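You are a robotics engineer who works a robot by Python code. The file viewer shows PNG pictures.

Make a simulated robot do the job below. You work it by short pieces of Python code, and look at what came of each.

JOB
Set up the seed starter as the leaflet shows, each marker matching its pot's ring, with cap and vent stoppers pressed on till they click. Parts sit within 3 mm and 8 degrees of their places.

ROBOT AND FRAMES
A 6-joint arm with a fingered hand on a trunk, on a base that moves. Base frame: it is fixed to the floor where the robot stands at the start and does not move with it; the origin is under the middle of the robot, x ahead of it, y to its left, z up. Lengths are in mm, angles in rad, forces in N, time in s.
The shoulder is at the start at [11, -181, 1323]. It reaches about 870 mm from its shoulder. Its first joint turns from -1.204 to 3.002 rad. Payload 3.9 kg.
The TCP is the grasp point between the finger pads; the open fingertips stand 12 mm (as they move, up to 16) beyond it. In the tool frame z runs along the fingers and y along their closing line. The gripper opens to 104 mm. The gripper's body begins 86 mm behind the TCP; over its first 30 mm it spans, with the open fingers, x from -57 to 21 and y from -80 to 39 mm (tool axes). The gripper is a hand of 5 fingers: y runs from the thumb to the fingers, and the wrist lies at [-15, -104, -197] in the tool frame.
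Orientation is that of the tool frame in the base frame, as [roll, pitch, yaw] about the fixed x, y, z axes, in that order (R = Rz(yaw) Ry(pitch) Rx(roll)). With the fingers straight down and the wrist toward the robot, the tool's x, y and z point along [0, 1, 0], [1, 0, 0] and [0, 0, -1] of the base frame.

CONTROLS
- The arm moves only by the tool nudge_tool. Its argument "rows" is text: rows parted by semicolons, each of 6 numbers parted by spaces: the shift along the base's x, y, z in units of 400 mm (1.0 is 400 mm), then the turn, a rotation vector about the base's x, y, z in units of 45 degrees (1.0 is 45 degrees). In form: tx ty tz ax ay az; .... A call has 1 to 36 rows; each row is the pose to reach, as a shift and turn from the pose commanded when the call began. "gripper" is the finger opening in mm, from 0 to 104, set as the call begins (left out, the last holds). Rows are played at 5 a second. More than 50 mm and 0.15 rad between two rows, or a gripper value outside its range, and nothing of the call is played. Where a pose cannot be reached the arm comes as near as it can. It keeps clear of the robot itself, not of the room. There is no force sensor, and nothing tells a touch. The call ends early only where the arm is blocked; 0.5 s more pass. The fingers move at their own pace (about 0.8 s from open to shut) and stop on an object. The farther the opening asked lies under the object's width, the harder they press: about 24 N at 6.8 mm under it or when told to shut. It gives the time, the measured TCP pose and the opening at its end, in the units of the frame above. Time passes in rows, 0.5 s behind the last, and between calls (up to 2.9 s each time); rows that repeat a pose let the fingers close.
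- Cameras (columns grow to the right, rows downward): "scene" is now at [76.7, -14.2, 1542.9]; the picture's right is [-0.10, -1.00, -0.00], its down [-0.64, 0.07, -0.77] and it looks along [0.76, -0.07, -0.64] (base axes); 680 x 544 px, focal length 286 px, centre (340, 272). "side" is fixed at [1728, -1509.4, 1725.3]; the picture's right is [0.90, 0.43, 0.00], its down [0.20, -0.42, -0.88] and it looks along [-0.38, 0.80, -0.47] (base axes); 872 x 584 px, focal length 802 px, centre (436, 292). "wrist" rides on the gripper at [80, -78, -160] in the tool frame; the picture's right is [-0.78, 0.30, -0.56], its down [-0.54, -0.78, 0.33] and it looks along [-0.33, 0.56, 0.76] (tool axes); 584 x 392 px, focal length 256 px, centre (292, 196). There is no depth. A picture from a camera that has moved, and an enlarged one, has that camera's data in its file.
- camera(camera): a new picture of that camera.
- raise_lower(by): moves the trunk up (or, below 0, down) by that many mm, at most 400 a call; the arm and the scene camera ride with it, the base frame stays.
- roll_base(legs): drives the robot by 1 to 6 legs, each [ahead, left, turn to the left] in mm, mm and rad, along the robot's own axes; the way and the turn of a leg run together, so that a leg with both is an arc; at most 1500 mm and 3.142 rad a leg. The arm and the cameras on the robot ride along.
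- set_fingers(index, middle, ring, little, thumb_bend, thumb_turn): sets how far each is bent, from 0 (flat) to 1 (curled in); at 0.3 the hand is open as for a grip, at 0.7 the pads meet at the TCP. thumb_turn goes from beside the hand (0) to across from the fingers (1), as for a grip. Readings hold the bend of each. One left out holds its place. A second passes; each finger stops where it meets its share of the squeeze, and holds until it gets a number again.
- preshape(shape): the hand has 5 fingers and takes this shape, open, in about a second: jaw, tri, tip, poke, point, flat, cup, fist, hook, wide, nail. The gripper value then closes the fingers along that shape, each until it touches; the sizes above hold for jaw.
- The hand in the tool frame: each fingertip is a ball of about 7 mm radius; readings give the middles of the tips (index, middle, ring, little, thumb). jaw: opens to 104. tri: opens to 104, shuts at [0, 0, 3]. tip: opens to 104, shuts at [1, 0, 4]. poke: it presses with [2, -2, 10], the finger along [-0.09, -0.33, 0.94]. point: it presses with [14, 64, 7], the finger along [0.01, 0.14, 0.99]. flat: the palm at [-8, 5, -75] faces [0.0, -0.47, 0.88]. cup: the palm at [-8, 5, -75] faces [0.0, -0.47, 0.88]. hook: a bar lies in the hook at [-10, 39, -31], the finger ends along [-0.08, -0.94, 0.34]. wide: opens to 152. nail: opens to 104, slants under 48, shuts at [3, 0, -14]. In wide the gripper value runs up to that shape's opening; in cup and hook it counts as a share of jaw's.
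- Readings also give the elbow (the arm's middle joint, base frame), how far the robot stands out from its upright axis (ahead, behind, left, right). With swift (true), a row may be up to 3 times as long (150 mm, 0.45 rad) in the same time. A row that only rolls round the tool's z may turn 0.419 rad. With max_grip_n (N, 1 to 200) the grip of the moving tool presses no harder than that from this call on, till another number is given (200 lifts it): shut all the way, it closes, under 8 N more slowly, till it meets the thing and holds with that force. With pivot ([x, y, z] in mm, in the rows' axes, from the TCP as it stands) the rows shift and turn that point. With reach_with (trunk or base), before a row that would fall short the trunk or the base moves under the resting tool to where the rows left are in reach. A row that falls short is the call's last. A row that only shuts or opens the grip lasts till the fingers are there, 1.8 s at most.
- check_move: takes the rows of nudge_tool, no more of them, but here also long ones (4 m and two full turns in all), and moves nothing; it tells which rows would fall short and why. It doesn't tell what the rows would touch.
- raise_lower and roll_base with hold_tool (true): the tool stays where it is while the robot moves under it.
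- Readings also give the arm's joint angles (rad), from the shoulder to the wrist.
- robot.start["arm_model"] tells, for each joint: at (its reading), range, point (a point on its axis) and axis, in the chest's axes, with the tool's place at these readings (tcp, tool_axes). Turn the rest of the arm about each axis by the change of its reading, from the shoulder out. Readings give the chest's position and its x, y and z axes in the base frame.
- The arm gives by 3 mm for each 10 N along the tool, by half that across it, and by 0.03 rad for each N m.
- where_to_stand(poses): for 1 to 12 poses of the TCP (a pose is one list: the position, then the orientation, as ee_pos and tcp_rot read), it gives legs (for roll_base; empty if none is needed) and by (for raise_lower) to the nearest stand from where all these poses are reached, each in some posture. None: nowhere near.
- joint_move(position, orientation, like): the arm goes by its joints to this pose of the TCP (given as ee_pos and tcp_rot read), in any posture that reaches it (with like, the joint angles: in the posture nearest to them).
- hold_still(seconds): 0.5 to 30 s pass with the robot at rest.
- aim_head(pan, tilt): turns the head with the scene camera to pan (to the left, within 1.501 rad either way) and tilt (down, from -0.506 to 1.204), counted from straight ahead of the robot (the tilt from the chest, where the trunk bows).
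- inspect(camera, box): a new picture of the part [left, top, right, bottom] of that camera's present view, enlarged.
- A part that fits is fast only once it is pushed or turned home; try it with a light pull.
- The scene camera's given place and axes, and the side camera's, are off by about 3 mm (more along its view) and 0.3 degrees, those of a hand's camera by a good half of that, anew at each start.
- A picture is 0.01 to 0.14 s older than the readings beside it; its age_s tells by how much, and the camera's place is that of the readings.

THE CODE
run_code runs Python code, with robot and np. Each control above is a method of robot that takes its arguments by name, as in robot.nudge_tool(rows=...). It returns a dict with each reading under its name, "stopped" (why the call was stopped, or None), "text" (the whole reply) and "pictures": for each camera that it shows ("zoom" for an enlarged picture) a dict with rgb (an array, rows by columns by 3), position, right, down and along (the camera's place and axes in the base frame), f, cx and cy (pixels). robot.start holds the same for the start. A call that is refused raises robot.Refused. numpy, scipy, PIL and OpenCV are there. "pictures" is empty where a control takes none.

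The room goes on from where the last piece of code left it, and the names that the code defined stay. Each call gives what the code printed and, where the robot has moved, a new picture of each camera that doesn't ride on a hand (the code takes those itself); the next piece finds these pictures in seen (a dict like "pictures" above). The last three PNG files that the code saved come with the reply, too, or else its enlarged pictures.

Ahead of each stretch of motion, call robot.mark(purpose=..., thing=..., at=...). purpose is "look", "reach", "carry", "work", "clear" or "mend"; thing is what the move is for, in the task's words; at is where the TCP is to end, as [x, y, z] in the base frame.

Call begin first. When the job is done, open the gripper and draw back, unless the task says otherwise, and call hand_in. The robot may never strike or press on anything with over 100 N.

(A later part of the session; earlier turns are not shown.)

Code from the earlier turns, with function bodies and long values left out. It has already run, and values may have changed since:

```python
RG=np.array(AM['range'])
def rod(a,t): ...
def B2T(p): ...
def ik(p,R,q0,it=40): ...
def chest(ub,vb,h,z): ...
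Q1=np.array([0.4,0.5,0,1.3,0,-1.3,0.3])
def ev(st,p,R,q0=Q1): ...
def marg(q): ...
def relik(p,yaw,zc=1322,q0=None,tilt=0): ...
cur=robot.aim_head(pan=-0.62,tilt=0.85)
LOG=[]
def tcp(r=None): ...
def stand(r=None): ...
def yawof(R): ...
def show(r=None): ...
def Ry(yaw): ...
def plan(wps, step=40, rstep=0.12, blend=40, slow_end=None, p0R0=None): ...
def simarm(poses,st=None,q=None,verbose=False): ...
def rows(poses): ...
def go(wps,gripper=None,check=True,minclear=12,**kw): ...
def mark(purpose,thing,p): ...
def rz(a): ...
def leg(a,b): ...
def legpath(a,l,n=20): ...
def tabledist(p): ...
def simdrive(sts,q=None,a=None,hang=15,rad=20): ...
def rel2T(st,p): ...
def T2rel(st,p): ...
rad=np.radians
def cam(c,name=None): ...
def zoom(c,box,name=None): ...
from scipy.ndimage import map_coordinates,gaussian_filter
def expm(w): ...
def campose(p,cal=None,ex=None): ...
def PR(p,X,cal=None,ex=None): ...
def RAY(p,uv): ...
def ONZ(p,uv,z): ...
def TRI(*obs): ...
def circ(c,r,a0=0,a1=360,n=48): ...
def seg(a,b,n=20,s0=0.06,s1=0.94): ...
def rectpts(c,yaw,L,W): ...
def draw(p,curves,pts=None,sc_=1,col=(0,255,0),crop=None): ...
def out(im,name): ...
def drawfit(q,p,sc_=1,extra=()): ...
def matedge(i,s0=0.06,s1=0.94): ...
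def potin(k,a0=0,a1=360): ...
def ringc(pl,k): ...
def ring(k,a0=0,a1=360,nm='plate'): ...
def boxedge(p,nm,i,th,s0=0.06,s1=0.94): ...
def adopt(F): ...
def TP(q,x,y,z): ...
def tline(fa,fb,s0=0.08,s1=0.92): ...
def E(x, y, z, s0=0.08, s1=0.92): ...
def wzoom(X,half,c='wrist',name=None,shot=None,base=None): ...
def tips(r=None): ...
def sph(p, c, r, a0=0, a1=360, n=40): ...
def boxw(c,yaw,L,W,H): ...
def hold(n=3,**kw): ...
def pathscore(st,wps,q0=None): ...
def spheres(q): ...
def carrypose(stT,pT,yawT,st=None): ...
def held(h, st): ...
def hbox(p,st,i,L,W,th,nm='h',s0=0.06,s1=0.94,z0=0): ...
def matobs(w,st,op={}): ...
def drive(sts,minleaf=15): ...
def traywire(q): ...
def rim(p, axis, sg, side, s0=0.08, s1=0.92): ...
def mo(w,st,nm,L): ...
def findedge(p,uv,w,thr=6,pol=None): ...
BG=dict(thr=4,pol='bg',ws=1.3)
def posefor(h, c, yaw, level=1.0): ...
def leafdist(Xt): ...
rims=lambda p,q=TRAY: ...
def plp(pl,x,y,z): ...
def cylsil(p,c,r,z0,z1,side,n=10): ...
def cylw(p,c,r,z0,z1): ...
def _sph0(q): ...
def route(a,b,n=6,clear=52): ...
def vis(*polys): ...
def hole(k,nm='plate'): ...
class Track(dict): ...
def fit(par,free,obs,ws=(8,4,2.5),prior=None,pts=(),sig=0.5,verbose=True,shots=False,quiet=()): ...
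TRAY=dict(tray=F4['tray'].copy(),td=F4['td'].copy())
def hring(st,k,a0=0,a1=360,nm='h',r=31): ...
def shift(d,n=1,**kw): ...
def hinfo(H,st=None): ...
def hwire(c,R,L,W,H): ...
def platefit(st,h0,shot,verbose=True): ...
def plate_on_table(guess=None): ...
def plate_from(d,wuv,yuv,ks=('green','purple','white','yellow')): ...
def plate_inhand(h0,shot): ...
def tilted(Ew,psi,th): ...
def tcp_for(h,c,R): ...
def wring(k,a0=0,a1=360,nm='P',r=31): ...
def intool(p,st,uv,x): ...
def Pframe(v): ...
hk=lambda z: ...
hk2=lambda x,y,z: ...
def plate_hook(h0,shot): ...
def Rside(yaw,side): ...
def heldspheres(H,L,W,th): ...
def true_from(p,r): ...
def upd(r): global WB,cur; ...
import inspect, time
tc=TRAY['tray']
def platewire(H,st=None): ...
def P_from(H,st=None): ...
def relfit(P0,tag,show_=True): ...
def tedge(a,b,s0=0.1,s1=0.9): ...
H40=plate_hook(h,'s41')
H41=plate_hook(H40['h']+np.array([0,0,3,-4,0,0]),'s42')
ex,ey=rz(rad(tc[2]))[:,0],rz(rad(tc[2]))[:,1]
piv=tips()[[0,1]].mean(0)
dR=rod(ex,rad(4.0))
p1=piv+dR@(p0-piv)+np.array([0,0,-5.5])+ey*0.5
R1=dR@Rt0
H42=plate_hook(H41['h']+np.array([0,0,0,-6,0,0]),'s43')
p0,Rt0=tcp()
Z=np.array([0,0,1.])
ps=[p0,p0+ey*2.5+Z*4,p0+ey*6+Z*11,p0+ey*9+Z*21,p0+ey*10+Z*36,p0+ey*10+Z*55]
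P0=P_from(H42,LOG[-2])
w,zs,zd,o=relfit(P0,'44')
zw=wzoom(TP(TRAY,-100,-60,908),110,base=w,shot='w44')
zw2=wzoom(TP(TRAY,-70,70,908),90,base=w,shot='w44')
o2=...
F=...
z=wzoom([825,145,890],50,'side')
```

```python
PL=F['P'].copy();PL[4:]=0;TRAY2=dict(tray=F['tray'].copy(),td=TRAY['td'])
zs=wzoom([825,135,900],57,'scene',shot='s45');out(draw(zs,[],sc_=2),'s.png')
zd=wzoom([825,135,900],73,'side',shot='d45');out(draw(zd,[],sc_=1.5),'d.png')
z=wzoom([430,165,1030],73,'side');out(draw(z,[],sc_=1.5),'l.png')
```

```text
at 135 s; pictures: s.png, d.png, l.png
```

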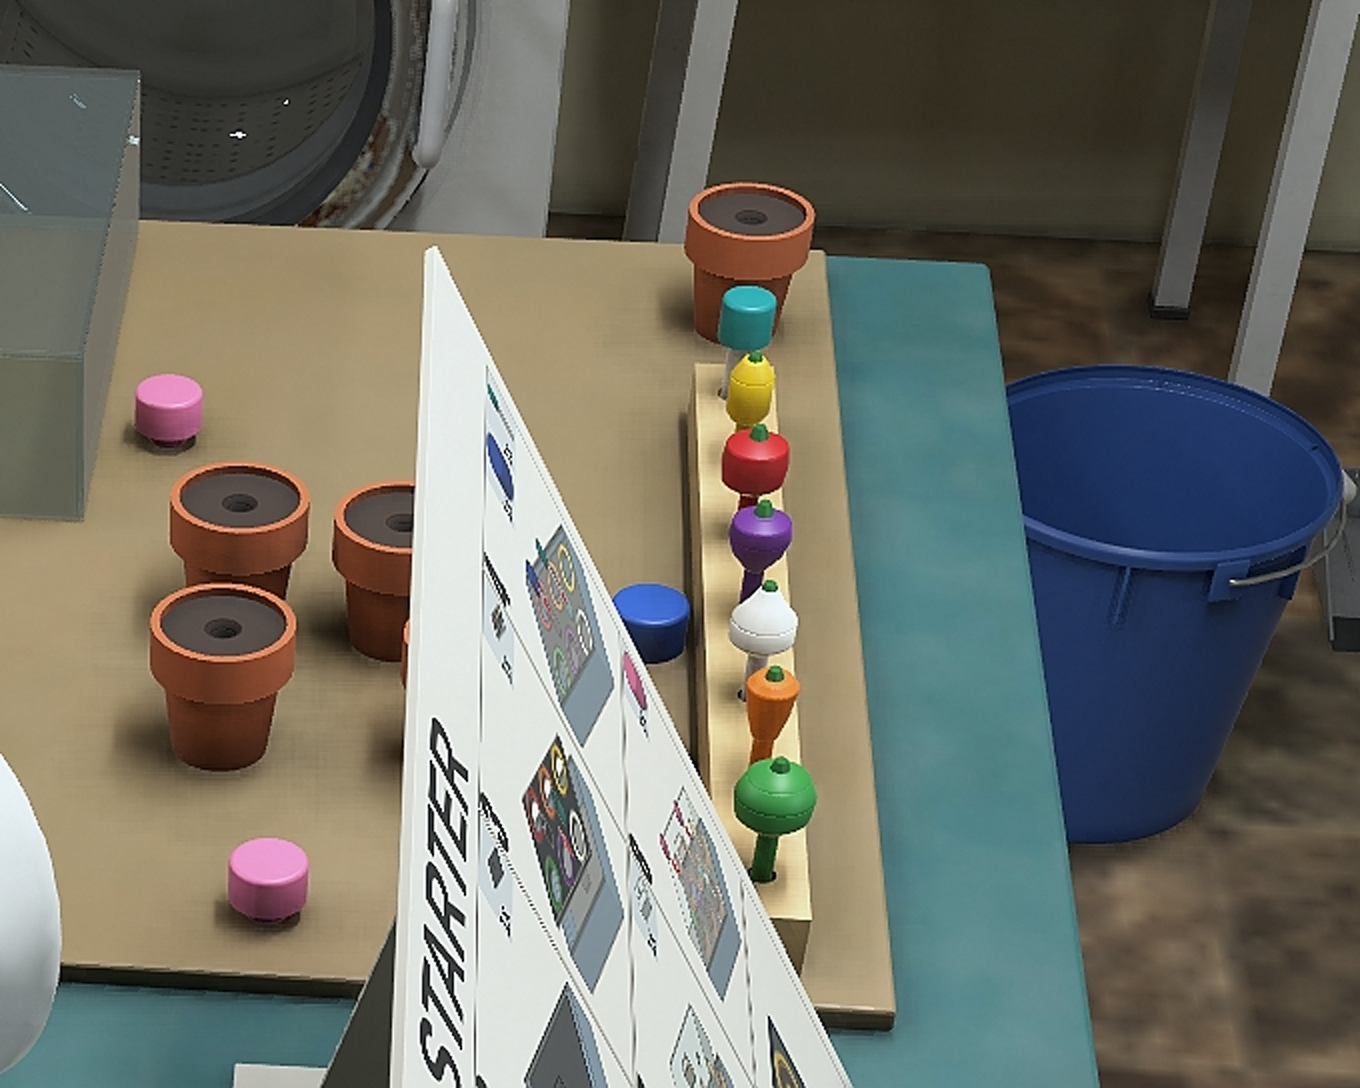

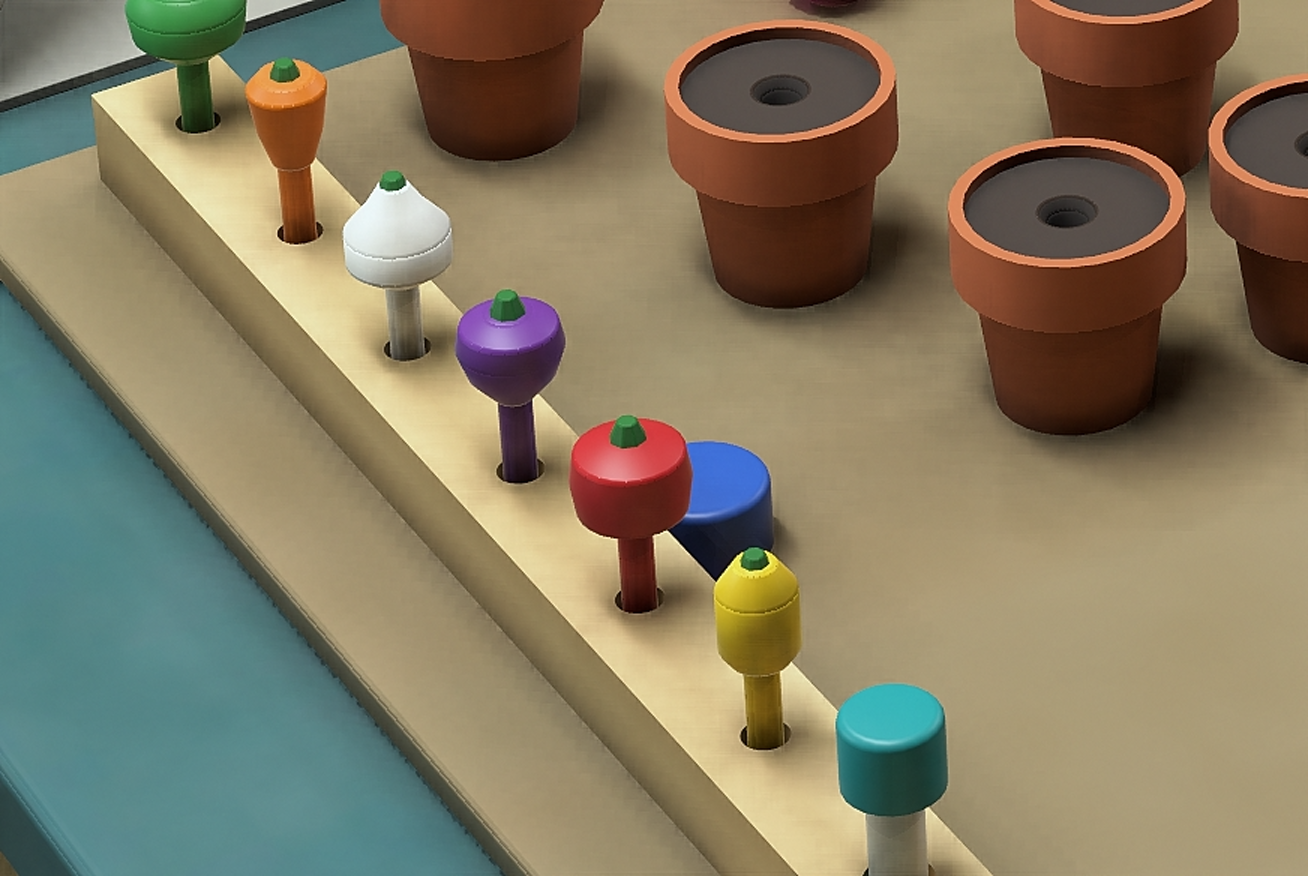

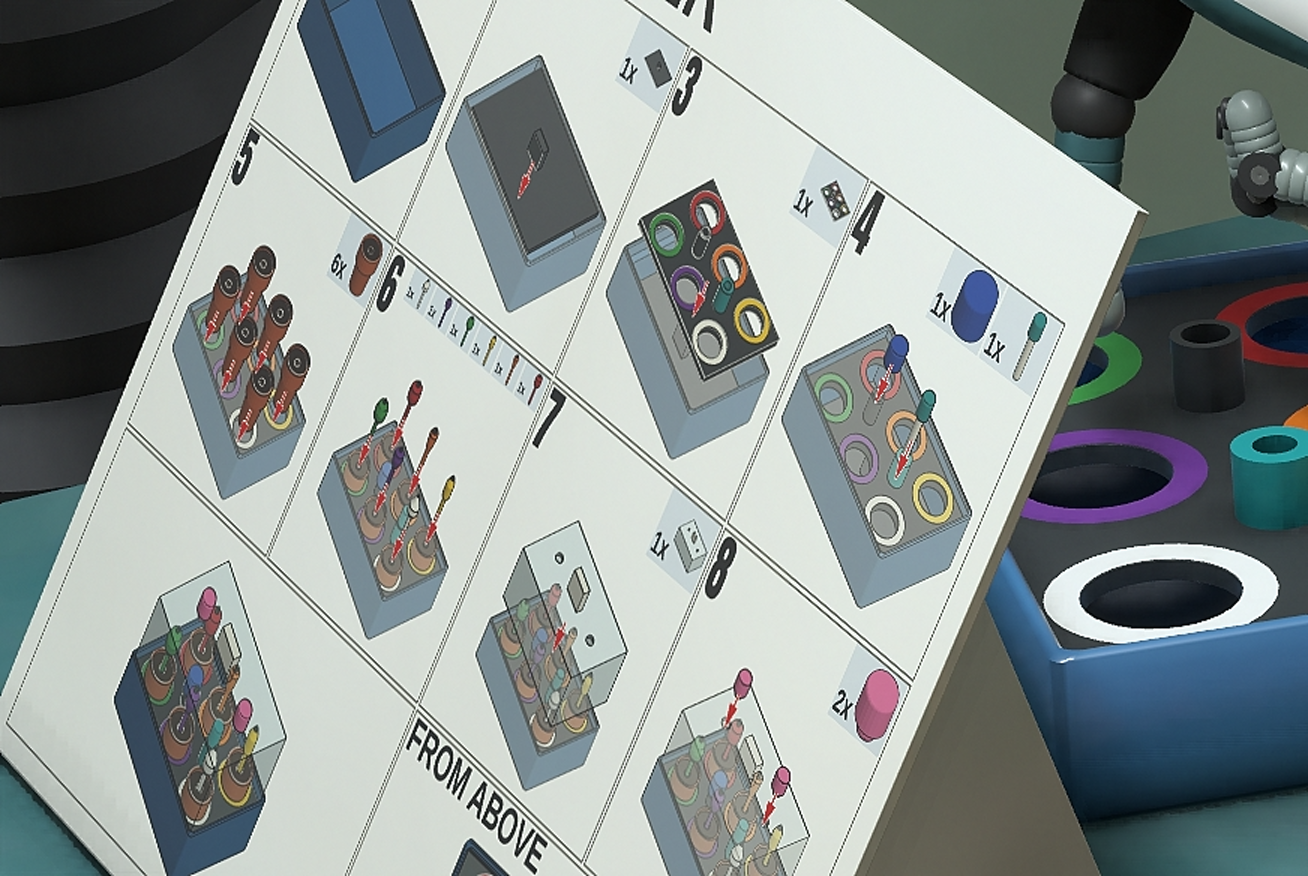

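```python
def u2(x,y,s): return ((x+0.5)/s-0.5,(y+0.5)/s-0.5)
MT={}
for k,a,b in [('orange',(775,668),(285,62)),('white',(770,583),(392,175)),('purple',(765,503),(506,294)),('red',(759,427),(628,420)),('yellow',(755,354),(754,551)),('float',(748,302),(891,718)),('cap',(651,607),(708,481))]:
    X,r=TRI((zs,u2(*a,2)),(zd,u2(*b,1.5)));MT[k]=X;print(k,X.round(1),r)
for k,b in [('green',(198,123)),('orange',(299,233)),('white',(407,349)),('purple',(520,471)),('red',(639,601)),('yellow',(765,736))]:
    print('hole',k,ONZ(zd,u2(*b,1.5),888.3).round(1))
print('rack corners',ONZ(zs,u2(696,364,2),888.3),ONZ(zs,u2(811,918,2),888.3),ONZ(zd,u2(92,96,1.5),888.3),ONZ(zd,u2(222,56,1.5),888.3),ONZ(zd,u2(990,874,1.5),888.3),ONZ(zd,u2(712,578,1.5),888.3))
c=MT['cap']
for p,n,s in[(zs,'s.png',2),(zd,'d.png',1.5)]:
    im=draw(p,cylw(p,c,13,868.3,c[2]),sc_=4);uv=(PR(p,c)*4).astype(int);out(im[uv[1]-200:uv[1]+300,uv[0]-300:uv[0]+300],n)
```

```text
orange [700.2 112.3 931.2] [[-0.2, -0.1], [-0.3, 0.1]]
white [751.8 113.  931.1] [[-0.1, -0.1], [-0.3, 0.1]]
purple [803.5 114.  930.9] [[-0.2, -0.1], [-0.5, 0.2]]
red [855.6 115.2 930.8] [[-0.1, -0.1], [-0.3, 0.1]]
yellow [907.4 116.  931.2] [[-0.1, -0.0], [-0.2, 0.1]]
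float [959.3 117.1 925.1] [[-0.1, -0.1], [-0.4, 0.2]]
cap [818.1 147.3 881.5] [[-1.3, -0.6], [-3.1, 1.4]]
hole green [647.5 111.3 888.3]
hole orange [699.3 112.1 888.3]
hole white [751.4 113.2 888.3]
hole purple [803.4 114.1 888.3]
hole red [855.7 114.8 888.3]
hole yellow [907.4 115.9 888.3]
rack corners [982.89 131.23 888.3 ] [627.31  95.55 888.3 ] [624.87  96.21 888.3 ] [624.84 126.71 888.3 ] [967.08 131.98 888.3 ] [856.64 130.27 888.3 ]
at 135 s; pictures: s.png, d.png
```

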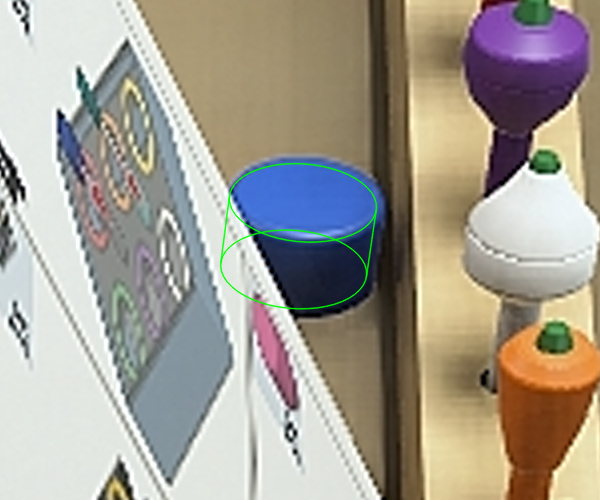

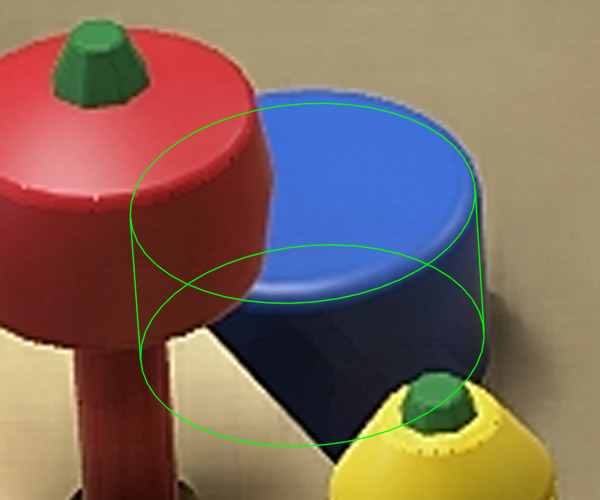

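```python
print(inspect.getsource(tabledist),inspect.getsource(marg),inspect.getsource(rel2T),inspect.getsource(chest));print(Q1)
Rc_=Rside(175,8);print(Rc_.round(2))
capc=np.array([818,146,880.])
res=[]
for u in range(500,1101,100):
    for hd in range(90,181,15):
        st=(u,-345,rad(hd),1322);m=pathscore(st,[(capc+[0,0,300],Rc_),(capc+[0,0,100],Rc_),(capc,Rc_)])
        if m is not None: res.append((u,hd,m.round(2).tolist(),T2rel(st,capc).round()[:2].tolist(),ev(st,capc,Rc_)[2].round(2).tolist()))
for r in res:print(r)
```

```text
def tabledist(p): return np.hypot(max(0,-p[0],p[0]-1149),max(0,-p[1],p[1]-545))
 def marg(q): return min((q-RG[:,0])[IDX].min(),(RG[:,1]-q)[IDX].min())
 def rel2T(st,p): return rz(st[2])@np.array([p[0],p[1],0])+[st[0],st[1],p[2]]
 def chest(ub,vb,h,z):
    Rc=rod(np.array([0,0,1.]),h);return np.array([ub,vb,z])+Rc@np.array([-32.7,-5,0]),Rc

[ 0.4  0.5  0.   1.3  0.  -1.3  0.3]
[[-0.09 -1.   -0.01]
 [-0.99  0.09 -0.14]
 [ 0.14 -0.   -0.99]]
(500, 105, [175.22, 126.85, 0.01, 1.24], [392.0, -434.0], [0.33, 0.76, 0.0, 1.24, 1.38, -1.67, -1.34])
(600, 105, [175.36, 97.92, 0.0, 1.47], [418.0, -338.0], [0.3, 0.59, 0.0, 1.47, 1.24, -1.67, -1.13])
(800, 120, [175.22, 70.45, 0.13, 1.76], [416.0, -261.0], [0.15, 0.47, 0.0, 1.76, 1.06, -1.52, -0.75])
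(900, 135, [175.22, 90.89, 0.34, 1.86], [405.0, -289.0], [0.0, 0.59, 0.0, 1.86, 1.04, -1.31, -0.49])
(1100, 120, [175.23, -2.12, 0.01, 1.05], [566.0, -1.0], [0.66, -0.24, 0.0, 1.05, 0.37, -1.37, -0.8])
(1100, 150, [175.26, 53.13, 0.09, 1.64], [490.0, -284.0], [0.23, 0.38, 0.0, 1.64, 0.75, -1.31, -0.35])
at 135 s; pictures: none, as the robot has not moved
```

```python
print(RG.round(2).tolist())
res=[]
for u in range(600,1101,50):
    for hd in range(90,181,10):
        st=(u,-345,rad(hd),1322);m=pathscore(st,[(capc+[0,0,100],Rc_),(capc,Rc_)])
        if m is not None and m[1]>40 and m[2]>0.2:
            q=ev(st,capc,Rc_)[2];o=ev(st,capc+[0,0,285],Ry(165),q)
            res.append((u,hd,m.round(2).tolist()[1:3],T2rel(st,capc).round()[:2].tolist(),q.round(2).tolist(),None if o is None else round(marg(o[2]),2)))
for r in res:print(r)
```

```text
[[-1.15, 2.97], [-0.4, 2.57], [0.0, 0.0], [0.03, 2.51], [-2.86, 2.86], [-2.01, 2.01], [-3.0, 3.0]]
(600, 110, [120.33, 0.47], [387.0, -373.0], [0.16, 0.75, 0.0, 1.54, 1.39, -1.54, -1.08], None)
(650, 110, [100.37, 0.38], [404.0, -326.0], [0.19, 0.63, 0.0, 1.6, 1.26, -1.58, -1.0], np.float64(0.42))
(650, 120, [147.86, 0.64], [341.0, -391.0], [-0.15, 1.01, 0.0, 1.72, 1.6, -1.18, -0.93], None)
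(700, 110, [75.62, 0.27], [421.0, -279.0], [0.24, 0.48, 0.0, 1.63, 1.13, -1.63, -0.94], np.float64(0.25))
(700, 120, [128.85, 0.56], [366.0, -348.0], [-0.04, 0.83, 0.0, 1.76, 1.4, -1.3, -0.83], None)
(750, 120, [101.41, 0.54], [391.0, -304.0], [0.05, 0.65, 0.0, 1.77, 1.22, -1.42, -0.77], np.float64(0.25))
(800, 120, [70.45, 0.38], [416.0, -261.0], [0.15, 0.47, 0.0, 1.76, 1.06, -1.52, -0.75], np.float64(0.25))
(800, 130, [128.81, 0.43], [365.0, -329.0], [-0.14, 0.83, 0.0, 1.88, 1.3, -1.16, -0.59], None)
(850, 130, [95.3, 0.46], [397.0, -291.0], [0.0, 0.62, 0.0, 1.85, 1.11, -1.34, -0.57], np.float64(0.18))
(900, 130, [60.36, 0.42], [429.0, -253.0], [0.13, 0.43, 0.0, 1.79, 0.94, -1.45, -0.59], np.float64(0.1))
(900, 140, [121.64, 0.39], [378.0, -323.0], [-0.15, 0.78, 0.0, 1.92, 1.14, -1.11, -0.39], None)
(950, 140, [86.78, 0.46], [417.0, -291.0], [0.02, 0.56, 0.0, 1.85, 0.98, -1.29, -0.42], np.float64(0.19))
(1000, 140, [52.73, 0.45], [455.0, -259.0], [0.16, 0.39, 0.0, 1.75, 0.83, -1.39, -0.46], None)
(1000, 150, [112.04, 0.43], [403.0, -334.0], [-0.1, 0.72, 0.0, 1.88, 1.01, -1.1, -0.24], None)
(1050, 150, [82.27, 0.53], [446.0, -309.0], [0.08, 0.53, 0.0, 1.77, 0.88, -1.24, -0.3], np.float64(0.17))
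(1100, 150, [53.13, 0.49], [490.0, -284.0], [0.23, 0.38, 0.0, 1.64, 0.75, -1.31, -0.35], np.float64(0.0))
(1100, 160, [108.08, 0.53], [433.0, -365.0], [-0.03, 0.7, 0.0, 1.78, 0.92, -1.08, -0.12], np.float64(0.27))
at 135 s; pictures: none, as the robot has not moved
```

```python
def plpt(x,y,z=0,P=None):
    P=PL if P is None else P;return P[:3]+rz(rad(P[3]))@np.array([x,y,z],float)
t0=time.time()
def traysearch(pt,zs_,yaws,side=0,top=6,need=(38,35,0.2)):
    res=[]
    for u in (-340,-400,-460):
      for v in range(60,421,60):
        for hd in range(25,76,10):
            st=(u,v,rad(hd),1322);rel=T2rel(st,pt)
            if not(380<rel[0]<680 and -600<rel[1]<-180):continue
            for yw in yaws:
                m=pathscore(st,[([pt[0],pt[1],z],Rside(yw,side)) for z in zs_])
                if m is not None and m[0]>need[0] and m[1]>need[1] and m[2]>need[2]:
                    res.append((round(v-u*0.8+3*(110-hd)),u,v,hd,yw,m.round(2).tolist()[:3],rel.round()[:2].tolist()))
    res.sort();return res
r=traysearch(plpt(-40,0),[1100,1020,960,925],[0,30,60,80],8)
for yw in [0,30,60,80]:
    for x in [x for x in r if x[4]==yw][:4]:print(x)
print(time.time()-t0)
```

```text
(533, -460, 60, 75, 0, [98.16, 90.51, 0.28], [506.0, -554.0])
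(563, -460, 60, 65, 0, [97.01, 58.55, 0.38], [594.0, -458.0])
(593, -460, 60, 55, 0, [96.78, 59.34, 0.49], [665.0, -348.0])
(593, -460, 120, 75, 0, [79.11, 108.22, 0.26], [448.0, -570.0])
(485, -400, 60, 75, 30, [47.68, 99.01, 0.39], [490.0, -496.0])
(515, -400, 60, 65, 30, [45.28, 50.31, 0.34], [569.0, -403.0])
(533, -460, 60, 75, 30, [46.45, 111.41, 0.5], [506.0, -554.0])
(563, -460, 60, 65, 30, [44.51, 74.24, 0.47], [594.0, -458.0])
3.5544984340667725
at 135 s; pictures: none, as the robot has not moved
```

```python
def traysearch(pt,zs_,yaws,side=0,need=(38,35,0.2),us=(-345,-400,-460)):
    res=[]
    for u in us:
      for v in range(-120,361,60):
        for hd in range(35,116,10):
            st=(u,v,rad(hd),1322);rel=T2rel(st,pt)
            if not(250<rel[0]<680 and -680<rel[1]<-180):continue
            for yw in yaws:
                m=pathscore(st,[([pt[0],pt[1],z],Rside(yw,side)) for z in zs_])
                if m is not None and m[0]>need[0] and m[1]>need[1] and m[2]>need[2]:
                    res.append((round(v-u*0.8+3*abs(110-hd)),u,v,hd,yw,m.round(2).tolist(),rel.round()[:2].tolist()))
    res.sort();return res
r=traysearch(plpt(-40,0),[1150,1080,1020,960,925],[0,20,40,60],8)
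for yw in [0,20,40,60]:
    for x in [x for x in r if x[4]==yw][:5]:print(x)
```

```text
(231, -345, -120, 85, 0, [98.25, 72.15, 0.24, 0.86], [571.0, -503.0])
(245, -400, -120, 95, 0, [91.82, 113.96, 0.24, 0.9], [470.0, -650.0])
(261, -345, -120, 75, 0, [100.2, 79.16, 0.38, 0.51], [650.0, -396.0])
(275, -400, -120, 85, 0, [99.66, 103.0, 0.37, 0.58], [576.0, -558.0])
(321, -345, -60, 75, 0, [98.97, 40.0, 0.21, 1.01], [592.0, -412.0])
(201, -345, -120, 95, 20, [44.86, 107.57, 0.22, 1.26], [475.0, -595.0])
(231, -345, -120, 85, 20, [62.59, 72.44, 0.3, 1.04], [571.0, -503.0])
(245, -400, -120, 95, 20, [63.5, 120.7, 0.35, 1.06], [470.0, -650.0])
(261, -345, -120, 75, 20, [61.94, 63.53, 0.42, 0.77], [650.0, -396.0])
(275, -400, -120, 85, 20, [61.87, 97.56, 0.42, 0.81], [576.0, -558.0])
at 135 s; pictures: none, as the robot has not moved
```

```python
def bpt(s,d=345):
    # s: way along the table's outline; s<0 front side (u=-s), 0..542 corner, beyond: left end
    if s<=0:return (-s,-d)
    if s<=d*np.pi/2:a=s/d;return (-d*np.sin(a),-d*np.cos(a))
    return (-d,s-d*np.pi/2)
def traysearch(pt,zs_,yaws,side=0,need=(45,45,0.25),ss=range(-100,701,50),ds=(345,400),qmin=0.6):
    res=[]
    for d in ds:
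      for s in ss:
        u,v=bpt(s*d/345 if 0<s<542 else s+(s>0)*(d-345)*np.pi/2,d)
        for hd in range(45,126,10):
            st=(u,v,rad(hd),1322);rel=T2rel(st,pt)
            if not(200<rel[0]<750 and -750<rel[1]<-150):continue
            for yw in yaws:
                m=pathscore(st,[([pt[0],pt[1],z],Rside(yw,side)) for z in zs_])
                if m is not None and m[0]>need[0] and m[1]>need[1] and m[2]>need[2] and m[3]>qmin:
                    res.append((round(s+1.5*(d-345)+2*abs(105-hd)),round(u),round(v),hd,yw,m.round(2).tolist(),rel.round()[:2].tolist()))
    res.sort();return res
r=traysearch(plpt(-40,0),[1150,1080,1020,960,925],[0,20,35],8)
for yw in [0,20,35]:
    for x in [x for x in r if x[4]==yw][:5]:print(x)
print('white');r=traysearch(plpt(80,-42),[1150,1080,1020,960,910],[-30,-15,0,15],0)
for yw in [-30,-15,0,15]:
    for x in [x for x in r if x[4]==yw][:3]:print(x)
```

```text
(432, -340, -211, 105, 0, [85.79, 125.38, 0.28, 0.64], [454.0, -687.0])
(502, -367, -160, 95, 0, [95.79, 109.34, 0.29, 0.71], [513.0, -620.0])
(510, -333, -91, 75, 0, [99.46, 48.86, 0.27, 0.84], [619.0, -392.0])
(572, -386, -105, 85, 0, [99.59, 86.74, 0.29, 0.8], [560.0, -545.0])
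(642, -397, -48, 75, 0, [98.63, 62.66, 0.28, 0.89], [594.0, -465.0])
(200, -189, -289, 105, 20, [45.87, 98.96, 0.35, 0.65], [568.0, -561.0])
(250, -229, -258, 105, 20, [45.32, 98.82, 0.29, 0.86], [528.0, -592.0])
(320, -264, -223, 95, 20, [59.38, 83.9, 0.35, 0.79], [585.0, -523.0])
(370, -293, -182, 95, 20, [54.79, 84.71, 0.27, 1.03], [542.0, -548.0])
(390, -293, -182, 85, 20, [63.38, 71.49, 0.39, 0.75], [629.0, -446.0])
white
(762, -400, 58, 65, -15, [49.61, 86.04, 0.25, 0.69], [557.0, -529.0])
(832, -400, 108, 55, -15, [52.17, 70.51, 0.28, 0.69], [599.0, -453.0])
(902, -400, 158, 45, -15, [52.15, 61.05, 0.33, 0.66], [634.0, -377.0])
(832, -400, 108, 55, 0, [46.95, 61.94, 0.32, 0.87], [599.0, -453.0])
(902, -400, 158, 45, 0, [49.74, 50.25, 0.36, 0.83], [634.0, -377.0])
at 135 s; pictures: none, as the robot has not moved
```

```python
ST_CAP=(680,-345,rad(115))
pc=np.array([240,385,1178.]);Rcar=Rside(80,2)
o=simarm(plan([(np.array([245,400,1060.]),Rside(75,-3)),(pc,Rcar)]));print(o)
sts=route(stand(),ST_CAP,6);legs,m=simdrive(sts,q=o[1]);print(np.round(legs,2).tolist(),m)
if o[0][0]>25 and m[0]>30 and m[1]>20:
    mark('reach','blue cap',[818,146,880])
    go([(np.array([245,400,1060.]),Rside(75,-3)),(pc,Rcar)],gripper=44,step=45)
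    drive(sts)
    s=cam('scene');print(PR(s,[818,146,880]))
    zs=wzoom([818,146,885],40,'scene',shot='s46',base=s);out(draw(zs,cylw(zs,[818,146],14,868.3,884.3),sc_=1.5),'s.png')
```

```text
(array([33.78, 34.62,  0.06]), array([ 0.92,  0.37,  0.  ,  1.59,  0.81, -1.95, -0.36]))
[[-176.28, -167.23, 0.21], [-127.17, -205.14, 0.21], [-59.28, -234.92, 0.21], [-22.72, -242.52, 0.21], [-17.4, -243.41, 0.21], [-28.05, -242.57, 0.21]] [ 50.  39. 126. 295.]
t 137.4 tcp [ 241.8  383.3 1175.3] yaw 80.22 zaxis [-0.035, 0.0123, -0.9993] grip 43.9 stand (-367.5 218.5 42.02 1323) q [0.915, 0.384, 0.0, 1.618, 0.831, -1.955, -0.346]
t 149.2 tcp [ 687.9  283.9 1177.2] yaw 152.95 zaxis [-0.0209, -0.0279, -0.9994] grip 43.9 stand (669.4 -345.2 115.35 1322) q [0.915, 0.379, 0.0, 1.621, 0.826, -1.957, -0.344]
clear [ 50.  42. 126. 295.] None
[358.69 307.23]
at 149 s; pictures: scene, side, s.png
```

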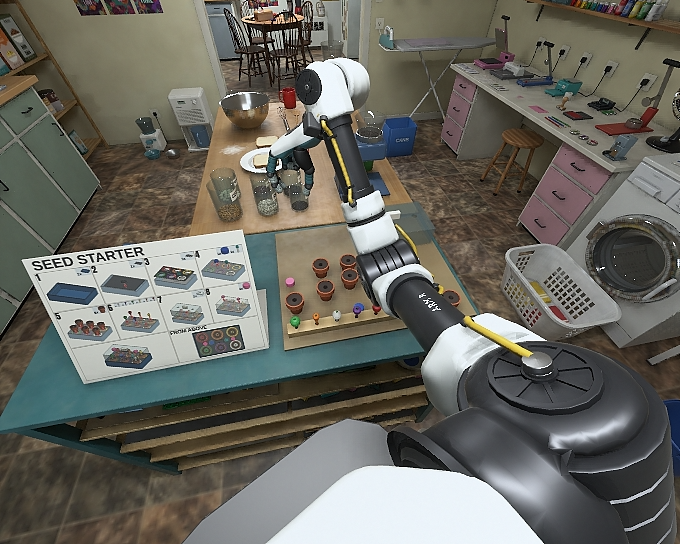

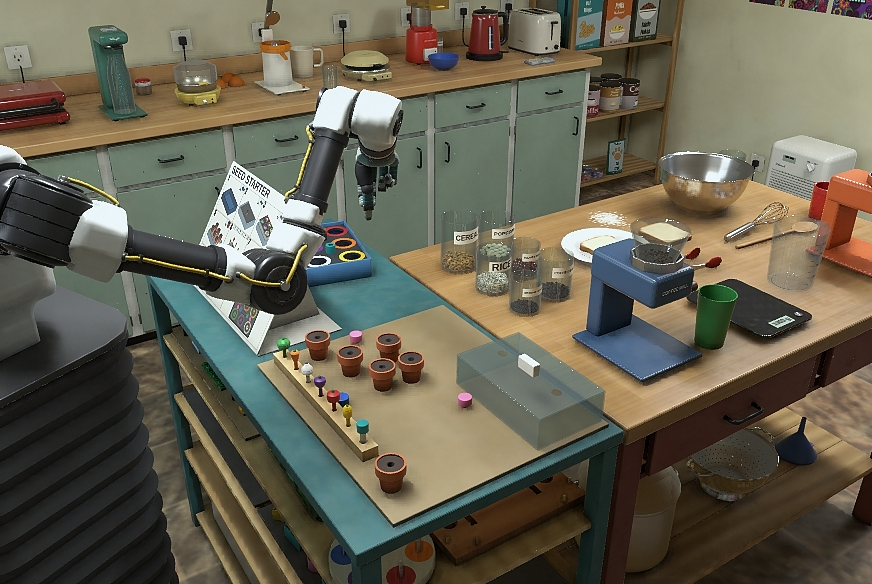

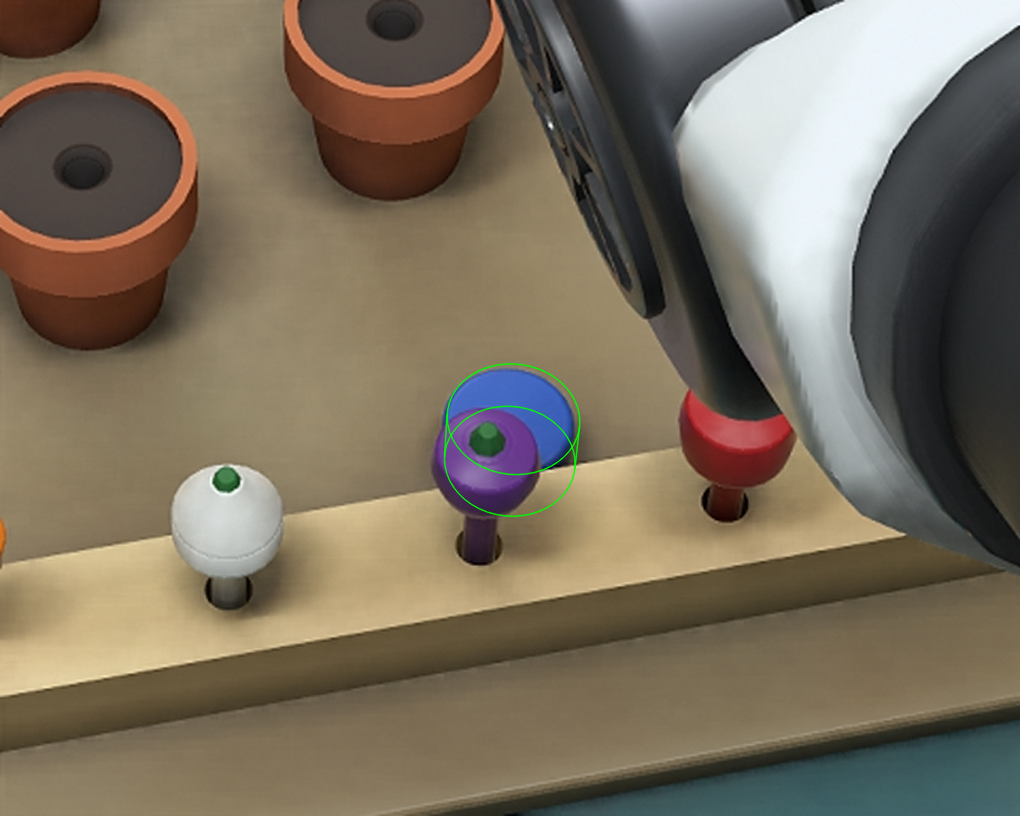

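```python
from scipy.spatial import ConvexHull
from scipy.ndimage import map_coordinates
def rcyl(r,h,e=1.5,eb=0.0):
    t=np.radians([0,30,60,90]);P=[(r-e+e*np.sin(a),-e+e*np.cos(a)) for a in t]
    return P+([(r,-h)] if eb==0 else [(r-eb+eb*np.cos(a),-h+eb-eb*np.sin(a)) for a in t])
def tiltR(v): return expm(np.radians([v[3],v[4],0]))
def bodyX(v,L):
    L=np.array(L,float);rr=np.hypot(L[:,0],L[:,1]);k=1+(v[5] if len(v)>5 else 0)/np.maximum(rr,1)
    z=L[:,2]+((v[6] if len(v)>6 else 0)*(L[:,2]<-6))
    return v[:3]+np.stack([L[:,0]*k,L[:,1]*k,z],1)@tiltR(v).T
def hullL(p,v,prof,n=64):
    t=np.linspace(0,2*np.pi,72,endpoint=False);L=np.vstack([np.stack([r*np.cos(t),r*np.sin(t),z+0*t],1) for r,z in prof])
    uv=PR(p,bodyX(v,L));i=ConvexHull(uv).vertices;i=np.r_[i,i[0]];s=np.r_[0,np.cumsum(np.linalg.norm(np.diff(uv[i],axis=0),axis=1))]
    x=np.linspace(0,s[-1],n,endpoint=False);return np.stack([np.interp(x,s,L[i,k]) for k in range(3)],1)
def smp(p,uv):
    if '_sm' not in p:p['_sm']=gaussian_filter(np.array(p['rgb'],float),(1,1,0))
    return np.stack([map_coordinates(p['_sm'][...,k],[uv[:,1],uv[:,0]],order=1,mode='nearest') for k in range(3)],1)
COL=dict(blue=(45,85,200),teal=(30,150,150),pink=(235,110,180),green=(40,140,55),orange=(225,115,35),purple=(110,45,160),red=(195,35,45),yellow=(215,185,25),pot=(165,75,42),white=None)
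def iscol(c,k,cs=0.93):
    ch=(c+4)/(c+4).sum(1,keepdims=True)-1/3;mag=np.linalg.norm(ch,axis=1)
    if COL[k] is None:return (mag<0.035)&(c.mean(1)>95)
    r=np.array(COL[k],float);r=r/r.sum()-1/3;return (ch@r/np.linalg.norm(r)/np.maximum(mag,1e-6)>cs)&(mag>0.5*np.linalg.norm(r))
def robs(p,q,nm,prof,col,keep=None,off=4,sig=0.6):
    L=hullL(p,np.array(q[nm],float),prof);cen=PR(p,bodyX(np.array(q[nm],float),L)).mean(0);kp=np.ones(len(L),bool) if keep is None else keep(L)
    def mask(m):
        d=m-cen;d/=np.linalg.norm(d,axis=1,keepdims=True)+1e-9
        return iscol(smp(p,m-off*d),col)&~iscol(smp(p,m+off*d),col)&kp
    return (p,lambda q:bodyX(q[nm],L),dict(mask=mask,thr=3,sig=sig))
def rfit(par,free,specs,extra=(),ws=(12,6,3.5),prior=None,shots=False,verbose=True):
    q=dict(par)
    for w in ws:
        q=fit(q,free,[robs(s[0],q,*s[1:]) for s in specs]+list(extra),ws=(w,),prior=prior,shots=shots,verbose=verbose and w==ws[-1],quiet=('ex',))
    return q
def crop(q,p,X,half=130,sc_=2):
    im=drawfit(q,p,sc_=sc_);uv=(PR(p,X)*sc_).astype(int);h_=half*sc_;im=np.pad(im,((h_,h_),(h_,h_),(0,0)));uv=np.clip(uv,0,[im.shape[1]-2*h_,im.shape[0]-2*h_]);return im[uv[1]:uv[1]+2*h_,uv[0]:uv[0]+2*h_]
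PCAP=rcyl(14,16,1.5)
zs=wzoom([818,146,880],57,'scene',shot='s46');zd=wzoom([818,146,880],73,'side',shot='d46');zw=wzoom([818,146,880],49,'wrist',shot='w46')
C=rfit(dict(cap=[817.5,145.5,884.3,0,0,0,0]),[('cap',[0,1,2,5])],[(zs,'cap',PCAP,'blue',lambda L:L[:,2]>-4),(zd,'cap',PCAP,'blue',lambda L:L[:,2]>-10)],ws=(6,4,3),shots=True)
out(np.hstack([crop(C,p,C['cap'][:3],90) for p in (zs,zd)]),'c.png');out(draw(cam('wrist'),cylw(zw,C['cap'],14,868.3,884.3),sc_=1.5),'w.png')
```

```text
(q, p, sc_=1, extra=())
cap [817.35 146.98 882.31   0.     0.    -0.1    0.  ] +- [0.78, 1.12, 1.52, 0.17]
res [(28, 0.06), (16, 0.06)]
at 149 s; pictures: c.png, w.png
```

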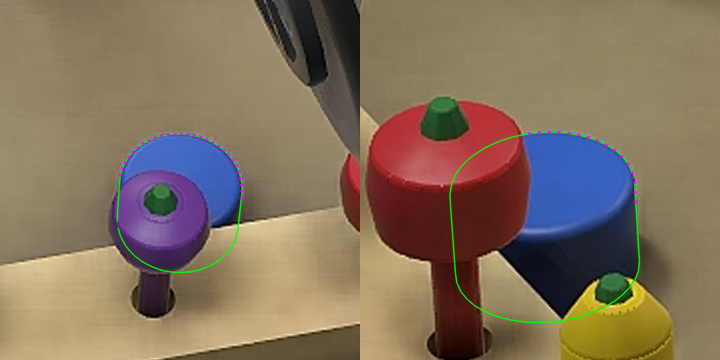

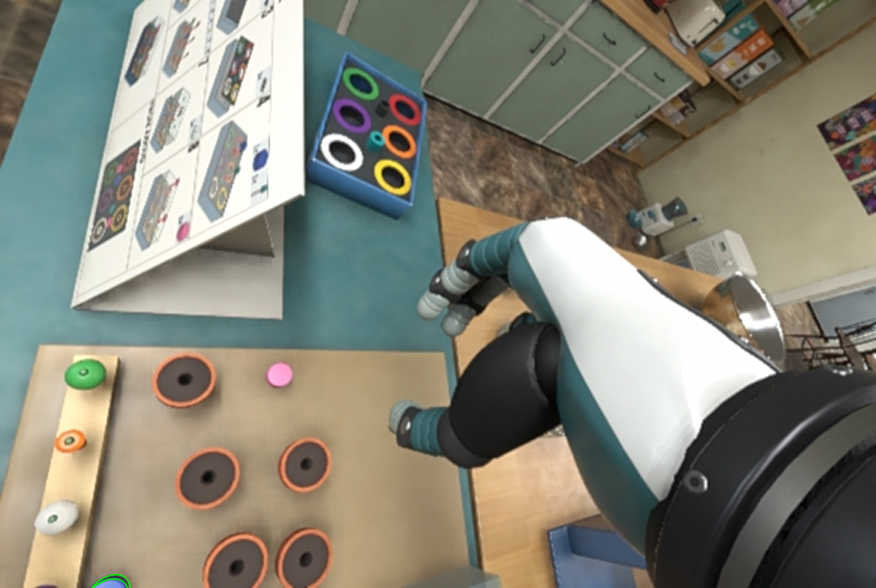

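```python
Rg=Rside(172,5);pg=np.array([818,147.5,882.7])
go([(pg+[-10,15,150],Rg),(pg+[0,3,68],Rg)],step=42,slow_end=10)
zs=wzoom([818,146,880],57,'scene',shot='s47');zd=wzoom([818,146,880],73,'side',shot='d47');zw=wzoom([818,146,880],60,'wrist',shot='w47')
C=rfit(dict(cap=C['cap']),[('cap',[0,1,2,5])],[(zw,'cap',PCAP,'blue'),(zs,'cap',PCAP,'blue',lambda L:L[:,2]>-4),(zd,'cap',PCAP,'blue',lambda L:L[:,2]>-10)],ws=(14,6,3),shots=True)
C1=rfit(dict(cap=C['cap']),[('cap',[0,1,6])],[(zw,'cap',PCAP,'blue')],ws=(6,3))
out(np.hstack([crop(C,p,C['cap'][:3],130) for p in (zw,zs,zd)]),'c.png');out(draw(WB,cylw(zw,C['cap'],14,868.3,884.3),sc_=1.5),'w.png')
z=wzoom(tcp()[0]+[0,0,0],73,'side');out(z['rgb'],'d.png');print(np.array(cur['fingertips']))
```

```text
t 152.1 tcp [821.1 151.6 948.9] yaw 172.02 zaxis [-0.013, -0.0846, -0.9963] grip 44.2 stand (669.4 -345.1 115.35 1322) q [0.005, 0.974, 0.0, 1.894, 1.48, -1.312, -0.716]
cap [817.67 146.15 883.42   0.     0.    -0.18   0.  ] +- [0.52, 0.6, 1.29, 0.09]
res [(37, 0.09), (28, 0.08), (17, 0.15)]
cap [817.56 146.03 883.42   0.     0.    -0.18   0.32] +- [0.06, 0.05, 0.65]
res [(38, 0.1)]
[[  8.2  28.2   4. ]
 [ -9.6  28.8   4.6]
 [-25.6  -7.  -55.4]
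 [-35.9  -8.2 -61.1]
 [  0.  -29.6   3.1]]
at 152 s; pictures: scene, side, c.png, w.png, d.png
```

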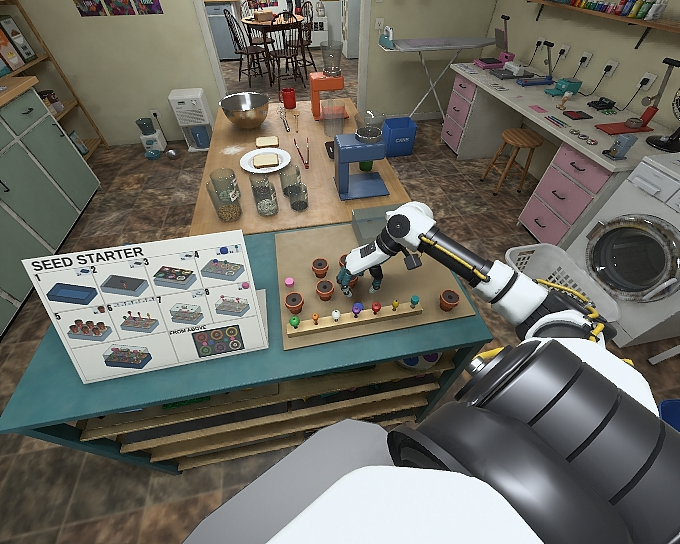

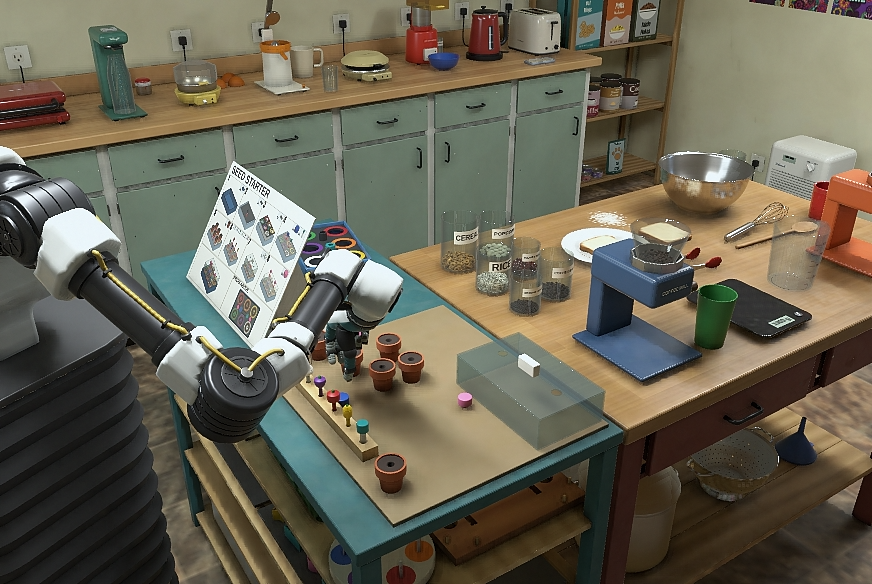

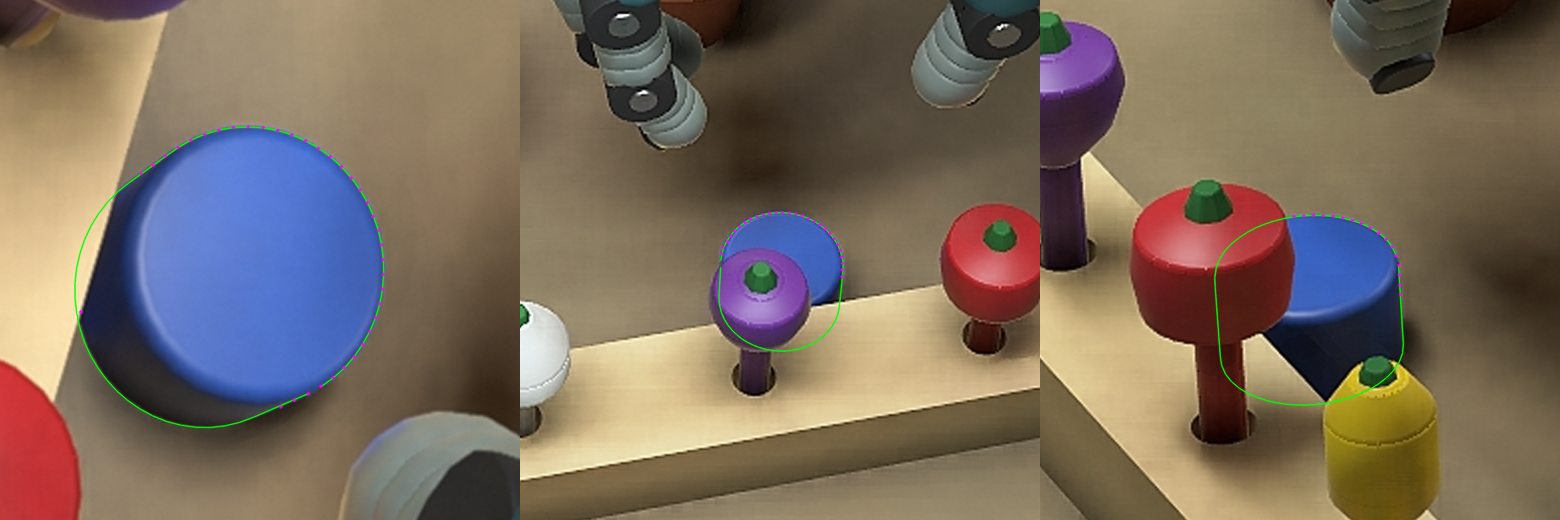

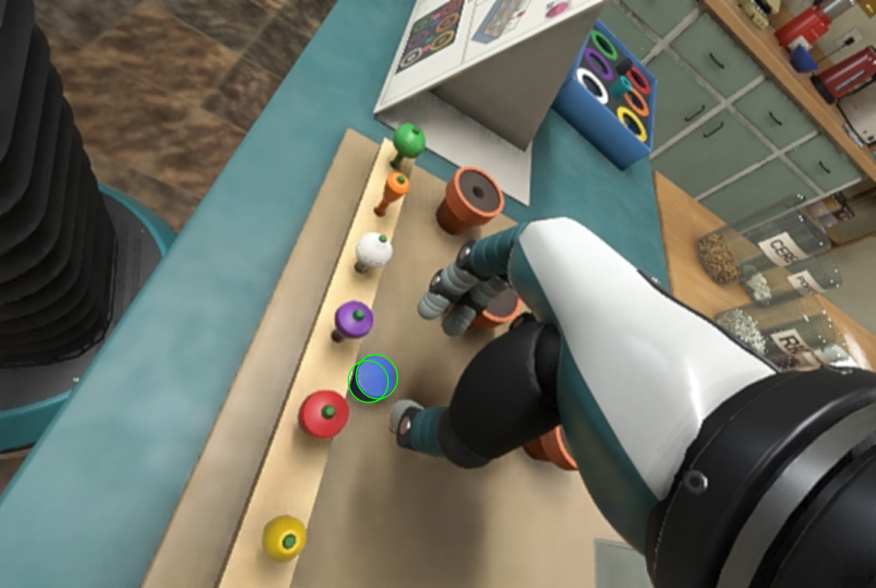

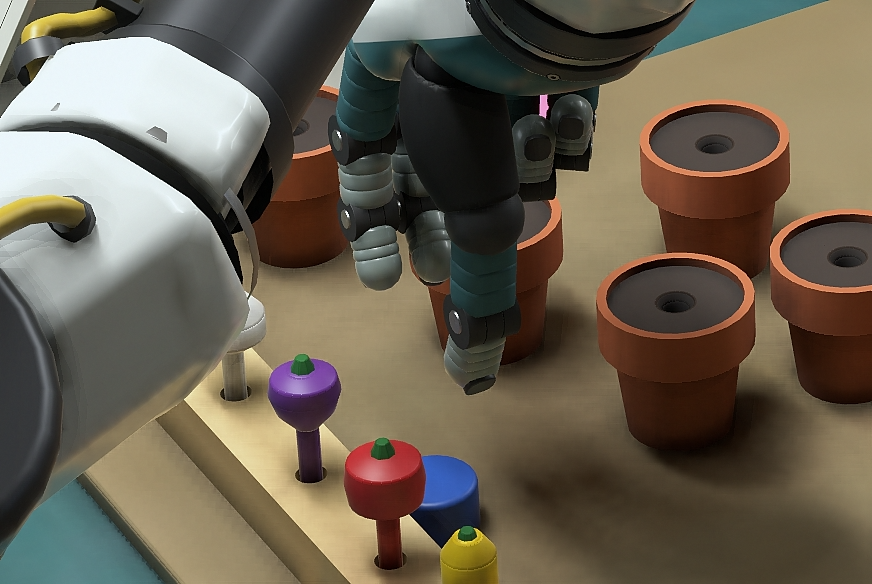

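```python
zA=z;zB=wzoom(tcp()[0]+[0,0,20],45,'scene');out(draw(zB,[],sc_=1.5),'s.png')
def boxd(X,lo,hi): return np.linalg.norm(np.maximum(0,np.maximum(np.array(lo)-X,X-np.array(hi))),axis=1)
def armroom(poses,st=None,q=None):
    st=st or stand();q=np.array(cur['joint angles']) if q is None else q;c,Rc=chest(*st);m=1e9
    for p,R in poses:
        q,ok=ik(Rc.T@(p-c),Rc.T@R,q,60);S=_sph0(q);X=S[:,:3]@Rc.T+c;far=np.linalg.norm(X-p,axis=1)>150
        d=np.minimum(boxd(X,[0,0,0],[1149,545,869]),boxd(X,[620,85,0],[1120,510,940]))-S[:,3];m=min(m,d[far].min())
    return m
print(armroom([(pg,Rg)]),B2T(cur['elbow']))
```

```text
55.94609877343851 [1063.69 -118.72 1136.1 ]
at 152 s; pictures: s.png
```

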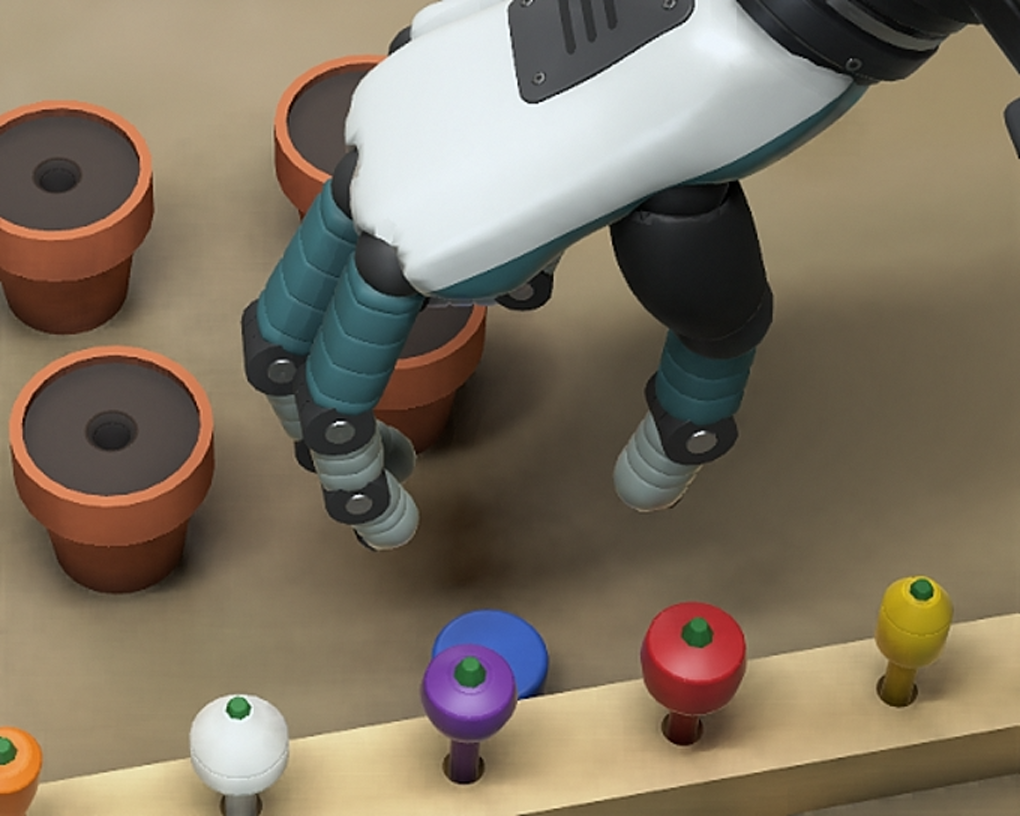

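```python
p0,R0=tcp();KN={}
for k,a,b in [('thumbIP',(702,441),(455,320)),('idxDIP',(356,503),(345,218)),('idxPIP',(338,431),(337,138))]:
    X,r=TRI((zB,u2(*a,1.5)),(zA,b));KN[k]=R0.T@(X-p0);print(k,KN[k].round(1),r,'at grasp',(pg+Rg@KN[k]).round(1))
print((pg+np.array(cur['fingertips'])@Rg.T).round(1))
tp=tips();im=draw(zB,[sph(zB,x,7) for x in tp[[0,1,4]]],sc_=1.5);out(im[300:650,200:800],'s.png');im=draw(zA,[sph(zA,x,7) for x in tp[[0,1,4]]],sc_=2);out(im[350:850,600:1150],'d.png')
```

```text
thumbIP [  8.9 -40.1 -16.9] [[0.0, 0.1], [0.0, -0.0]] at grasp [856.6 134.6 900.3]
idxDIP [17.2 36.  -9.6] [[0.2, 0.8], [0.6, -0.7]] at grasp [780.1 136.4 893.8]
idxPIP [ 18.9  40.2 -35. ] [[0.1, 0.3], [0.2, -0.2]] at grasp [776.  137.4 919.3]
[[788.9 143.  879.4]
 [790.8 160.6 877.3]
 [829.2 176.6 935.7]
 [831.8 187.  940.4]
 [847.3 143.1 879.6]]
at 152 s; pictures: s.png, d.png
```

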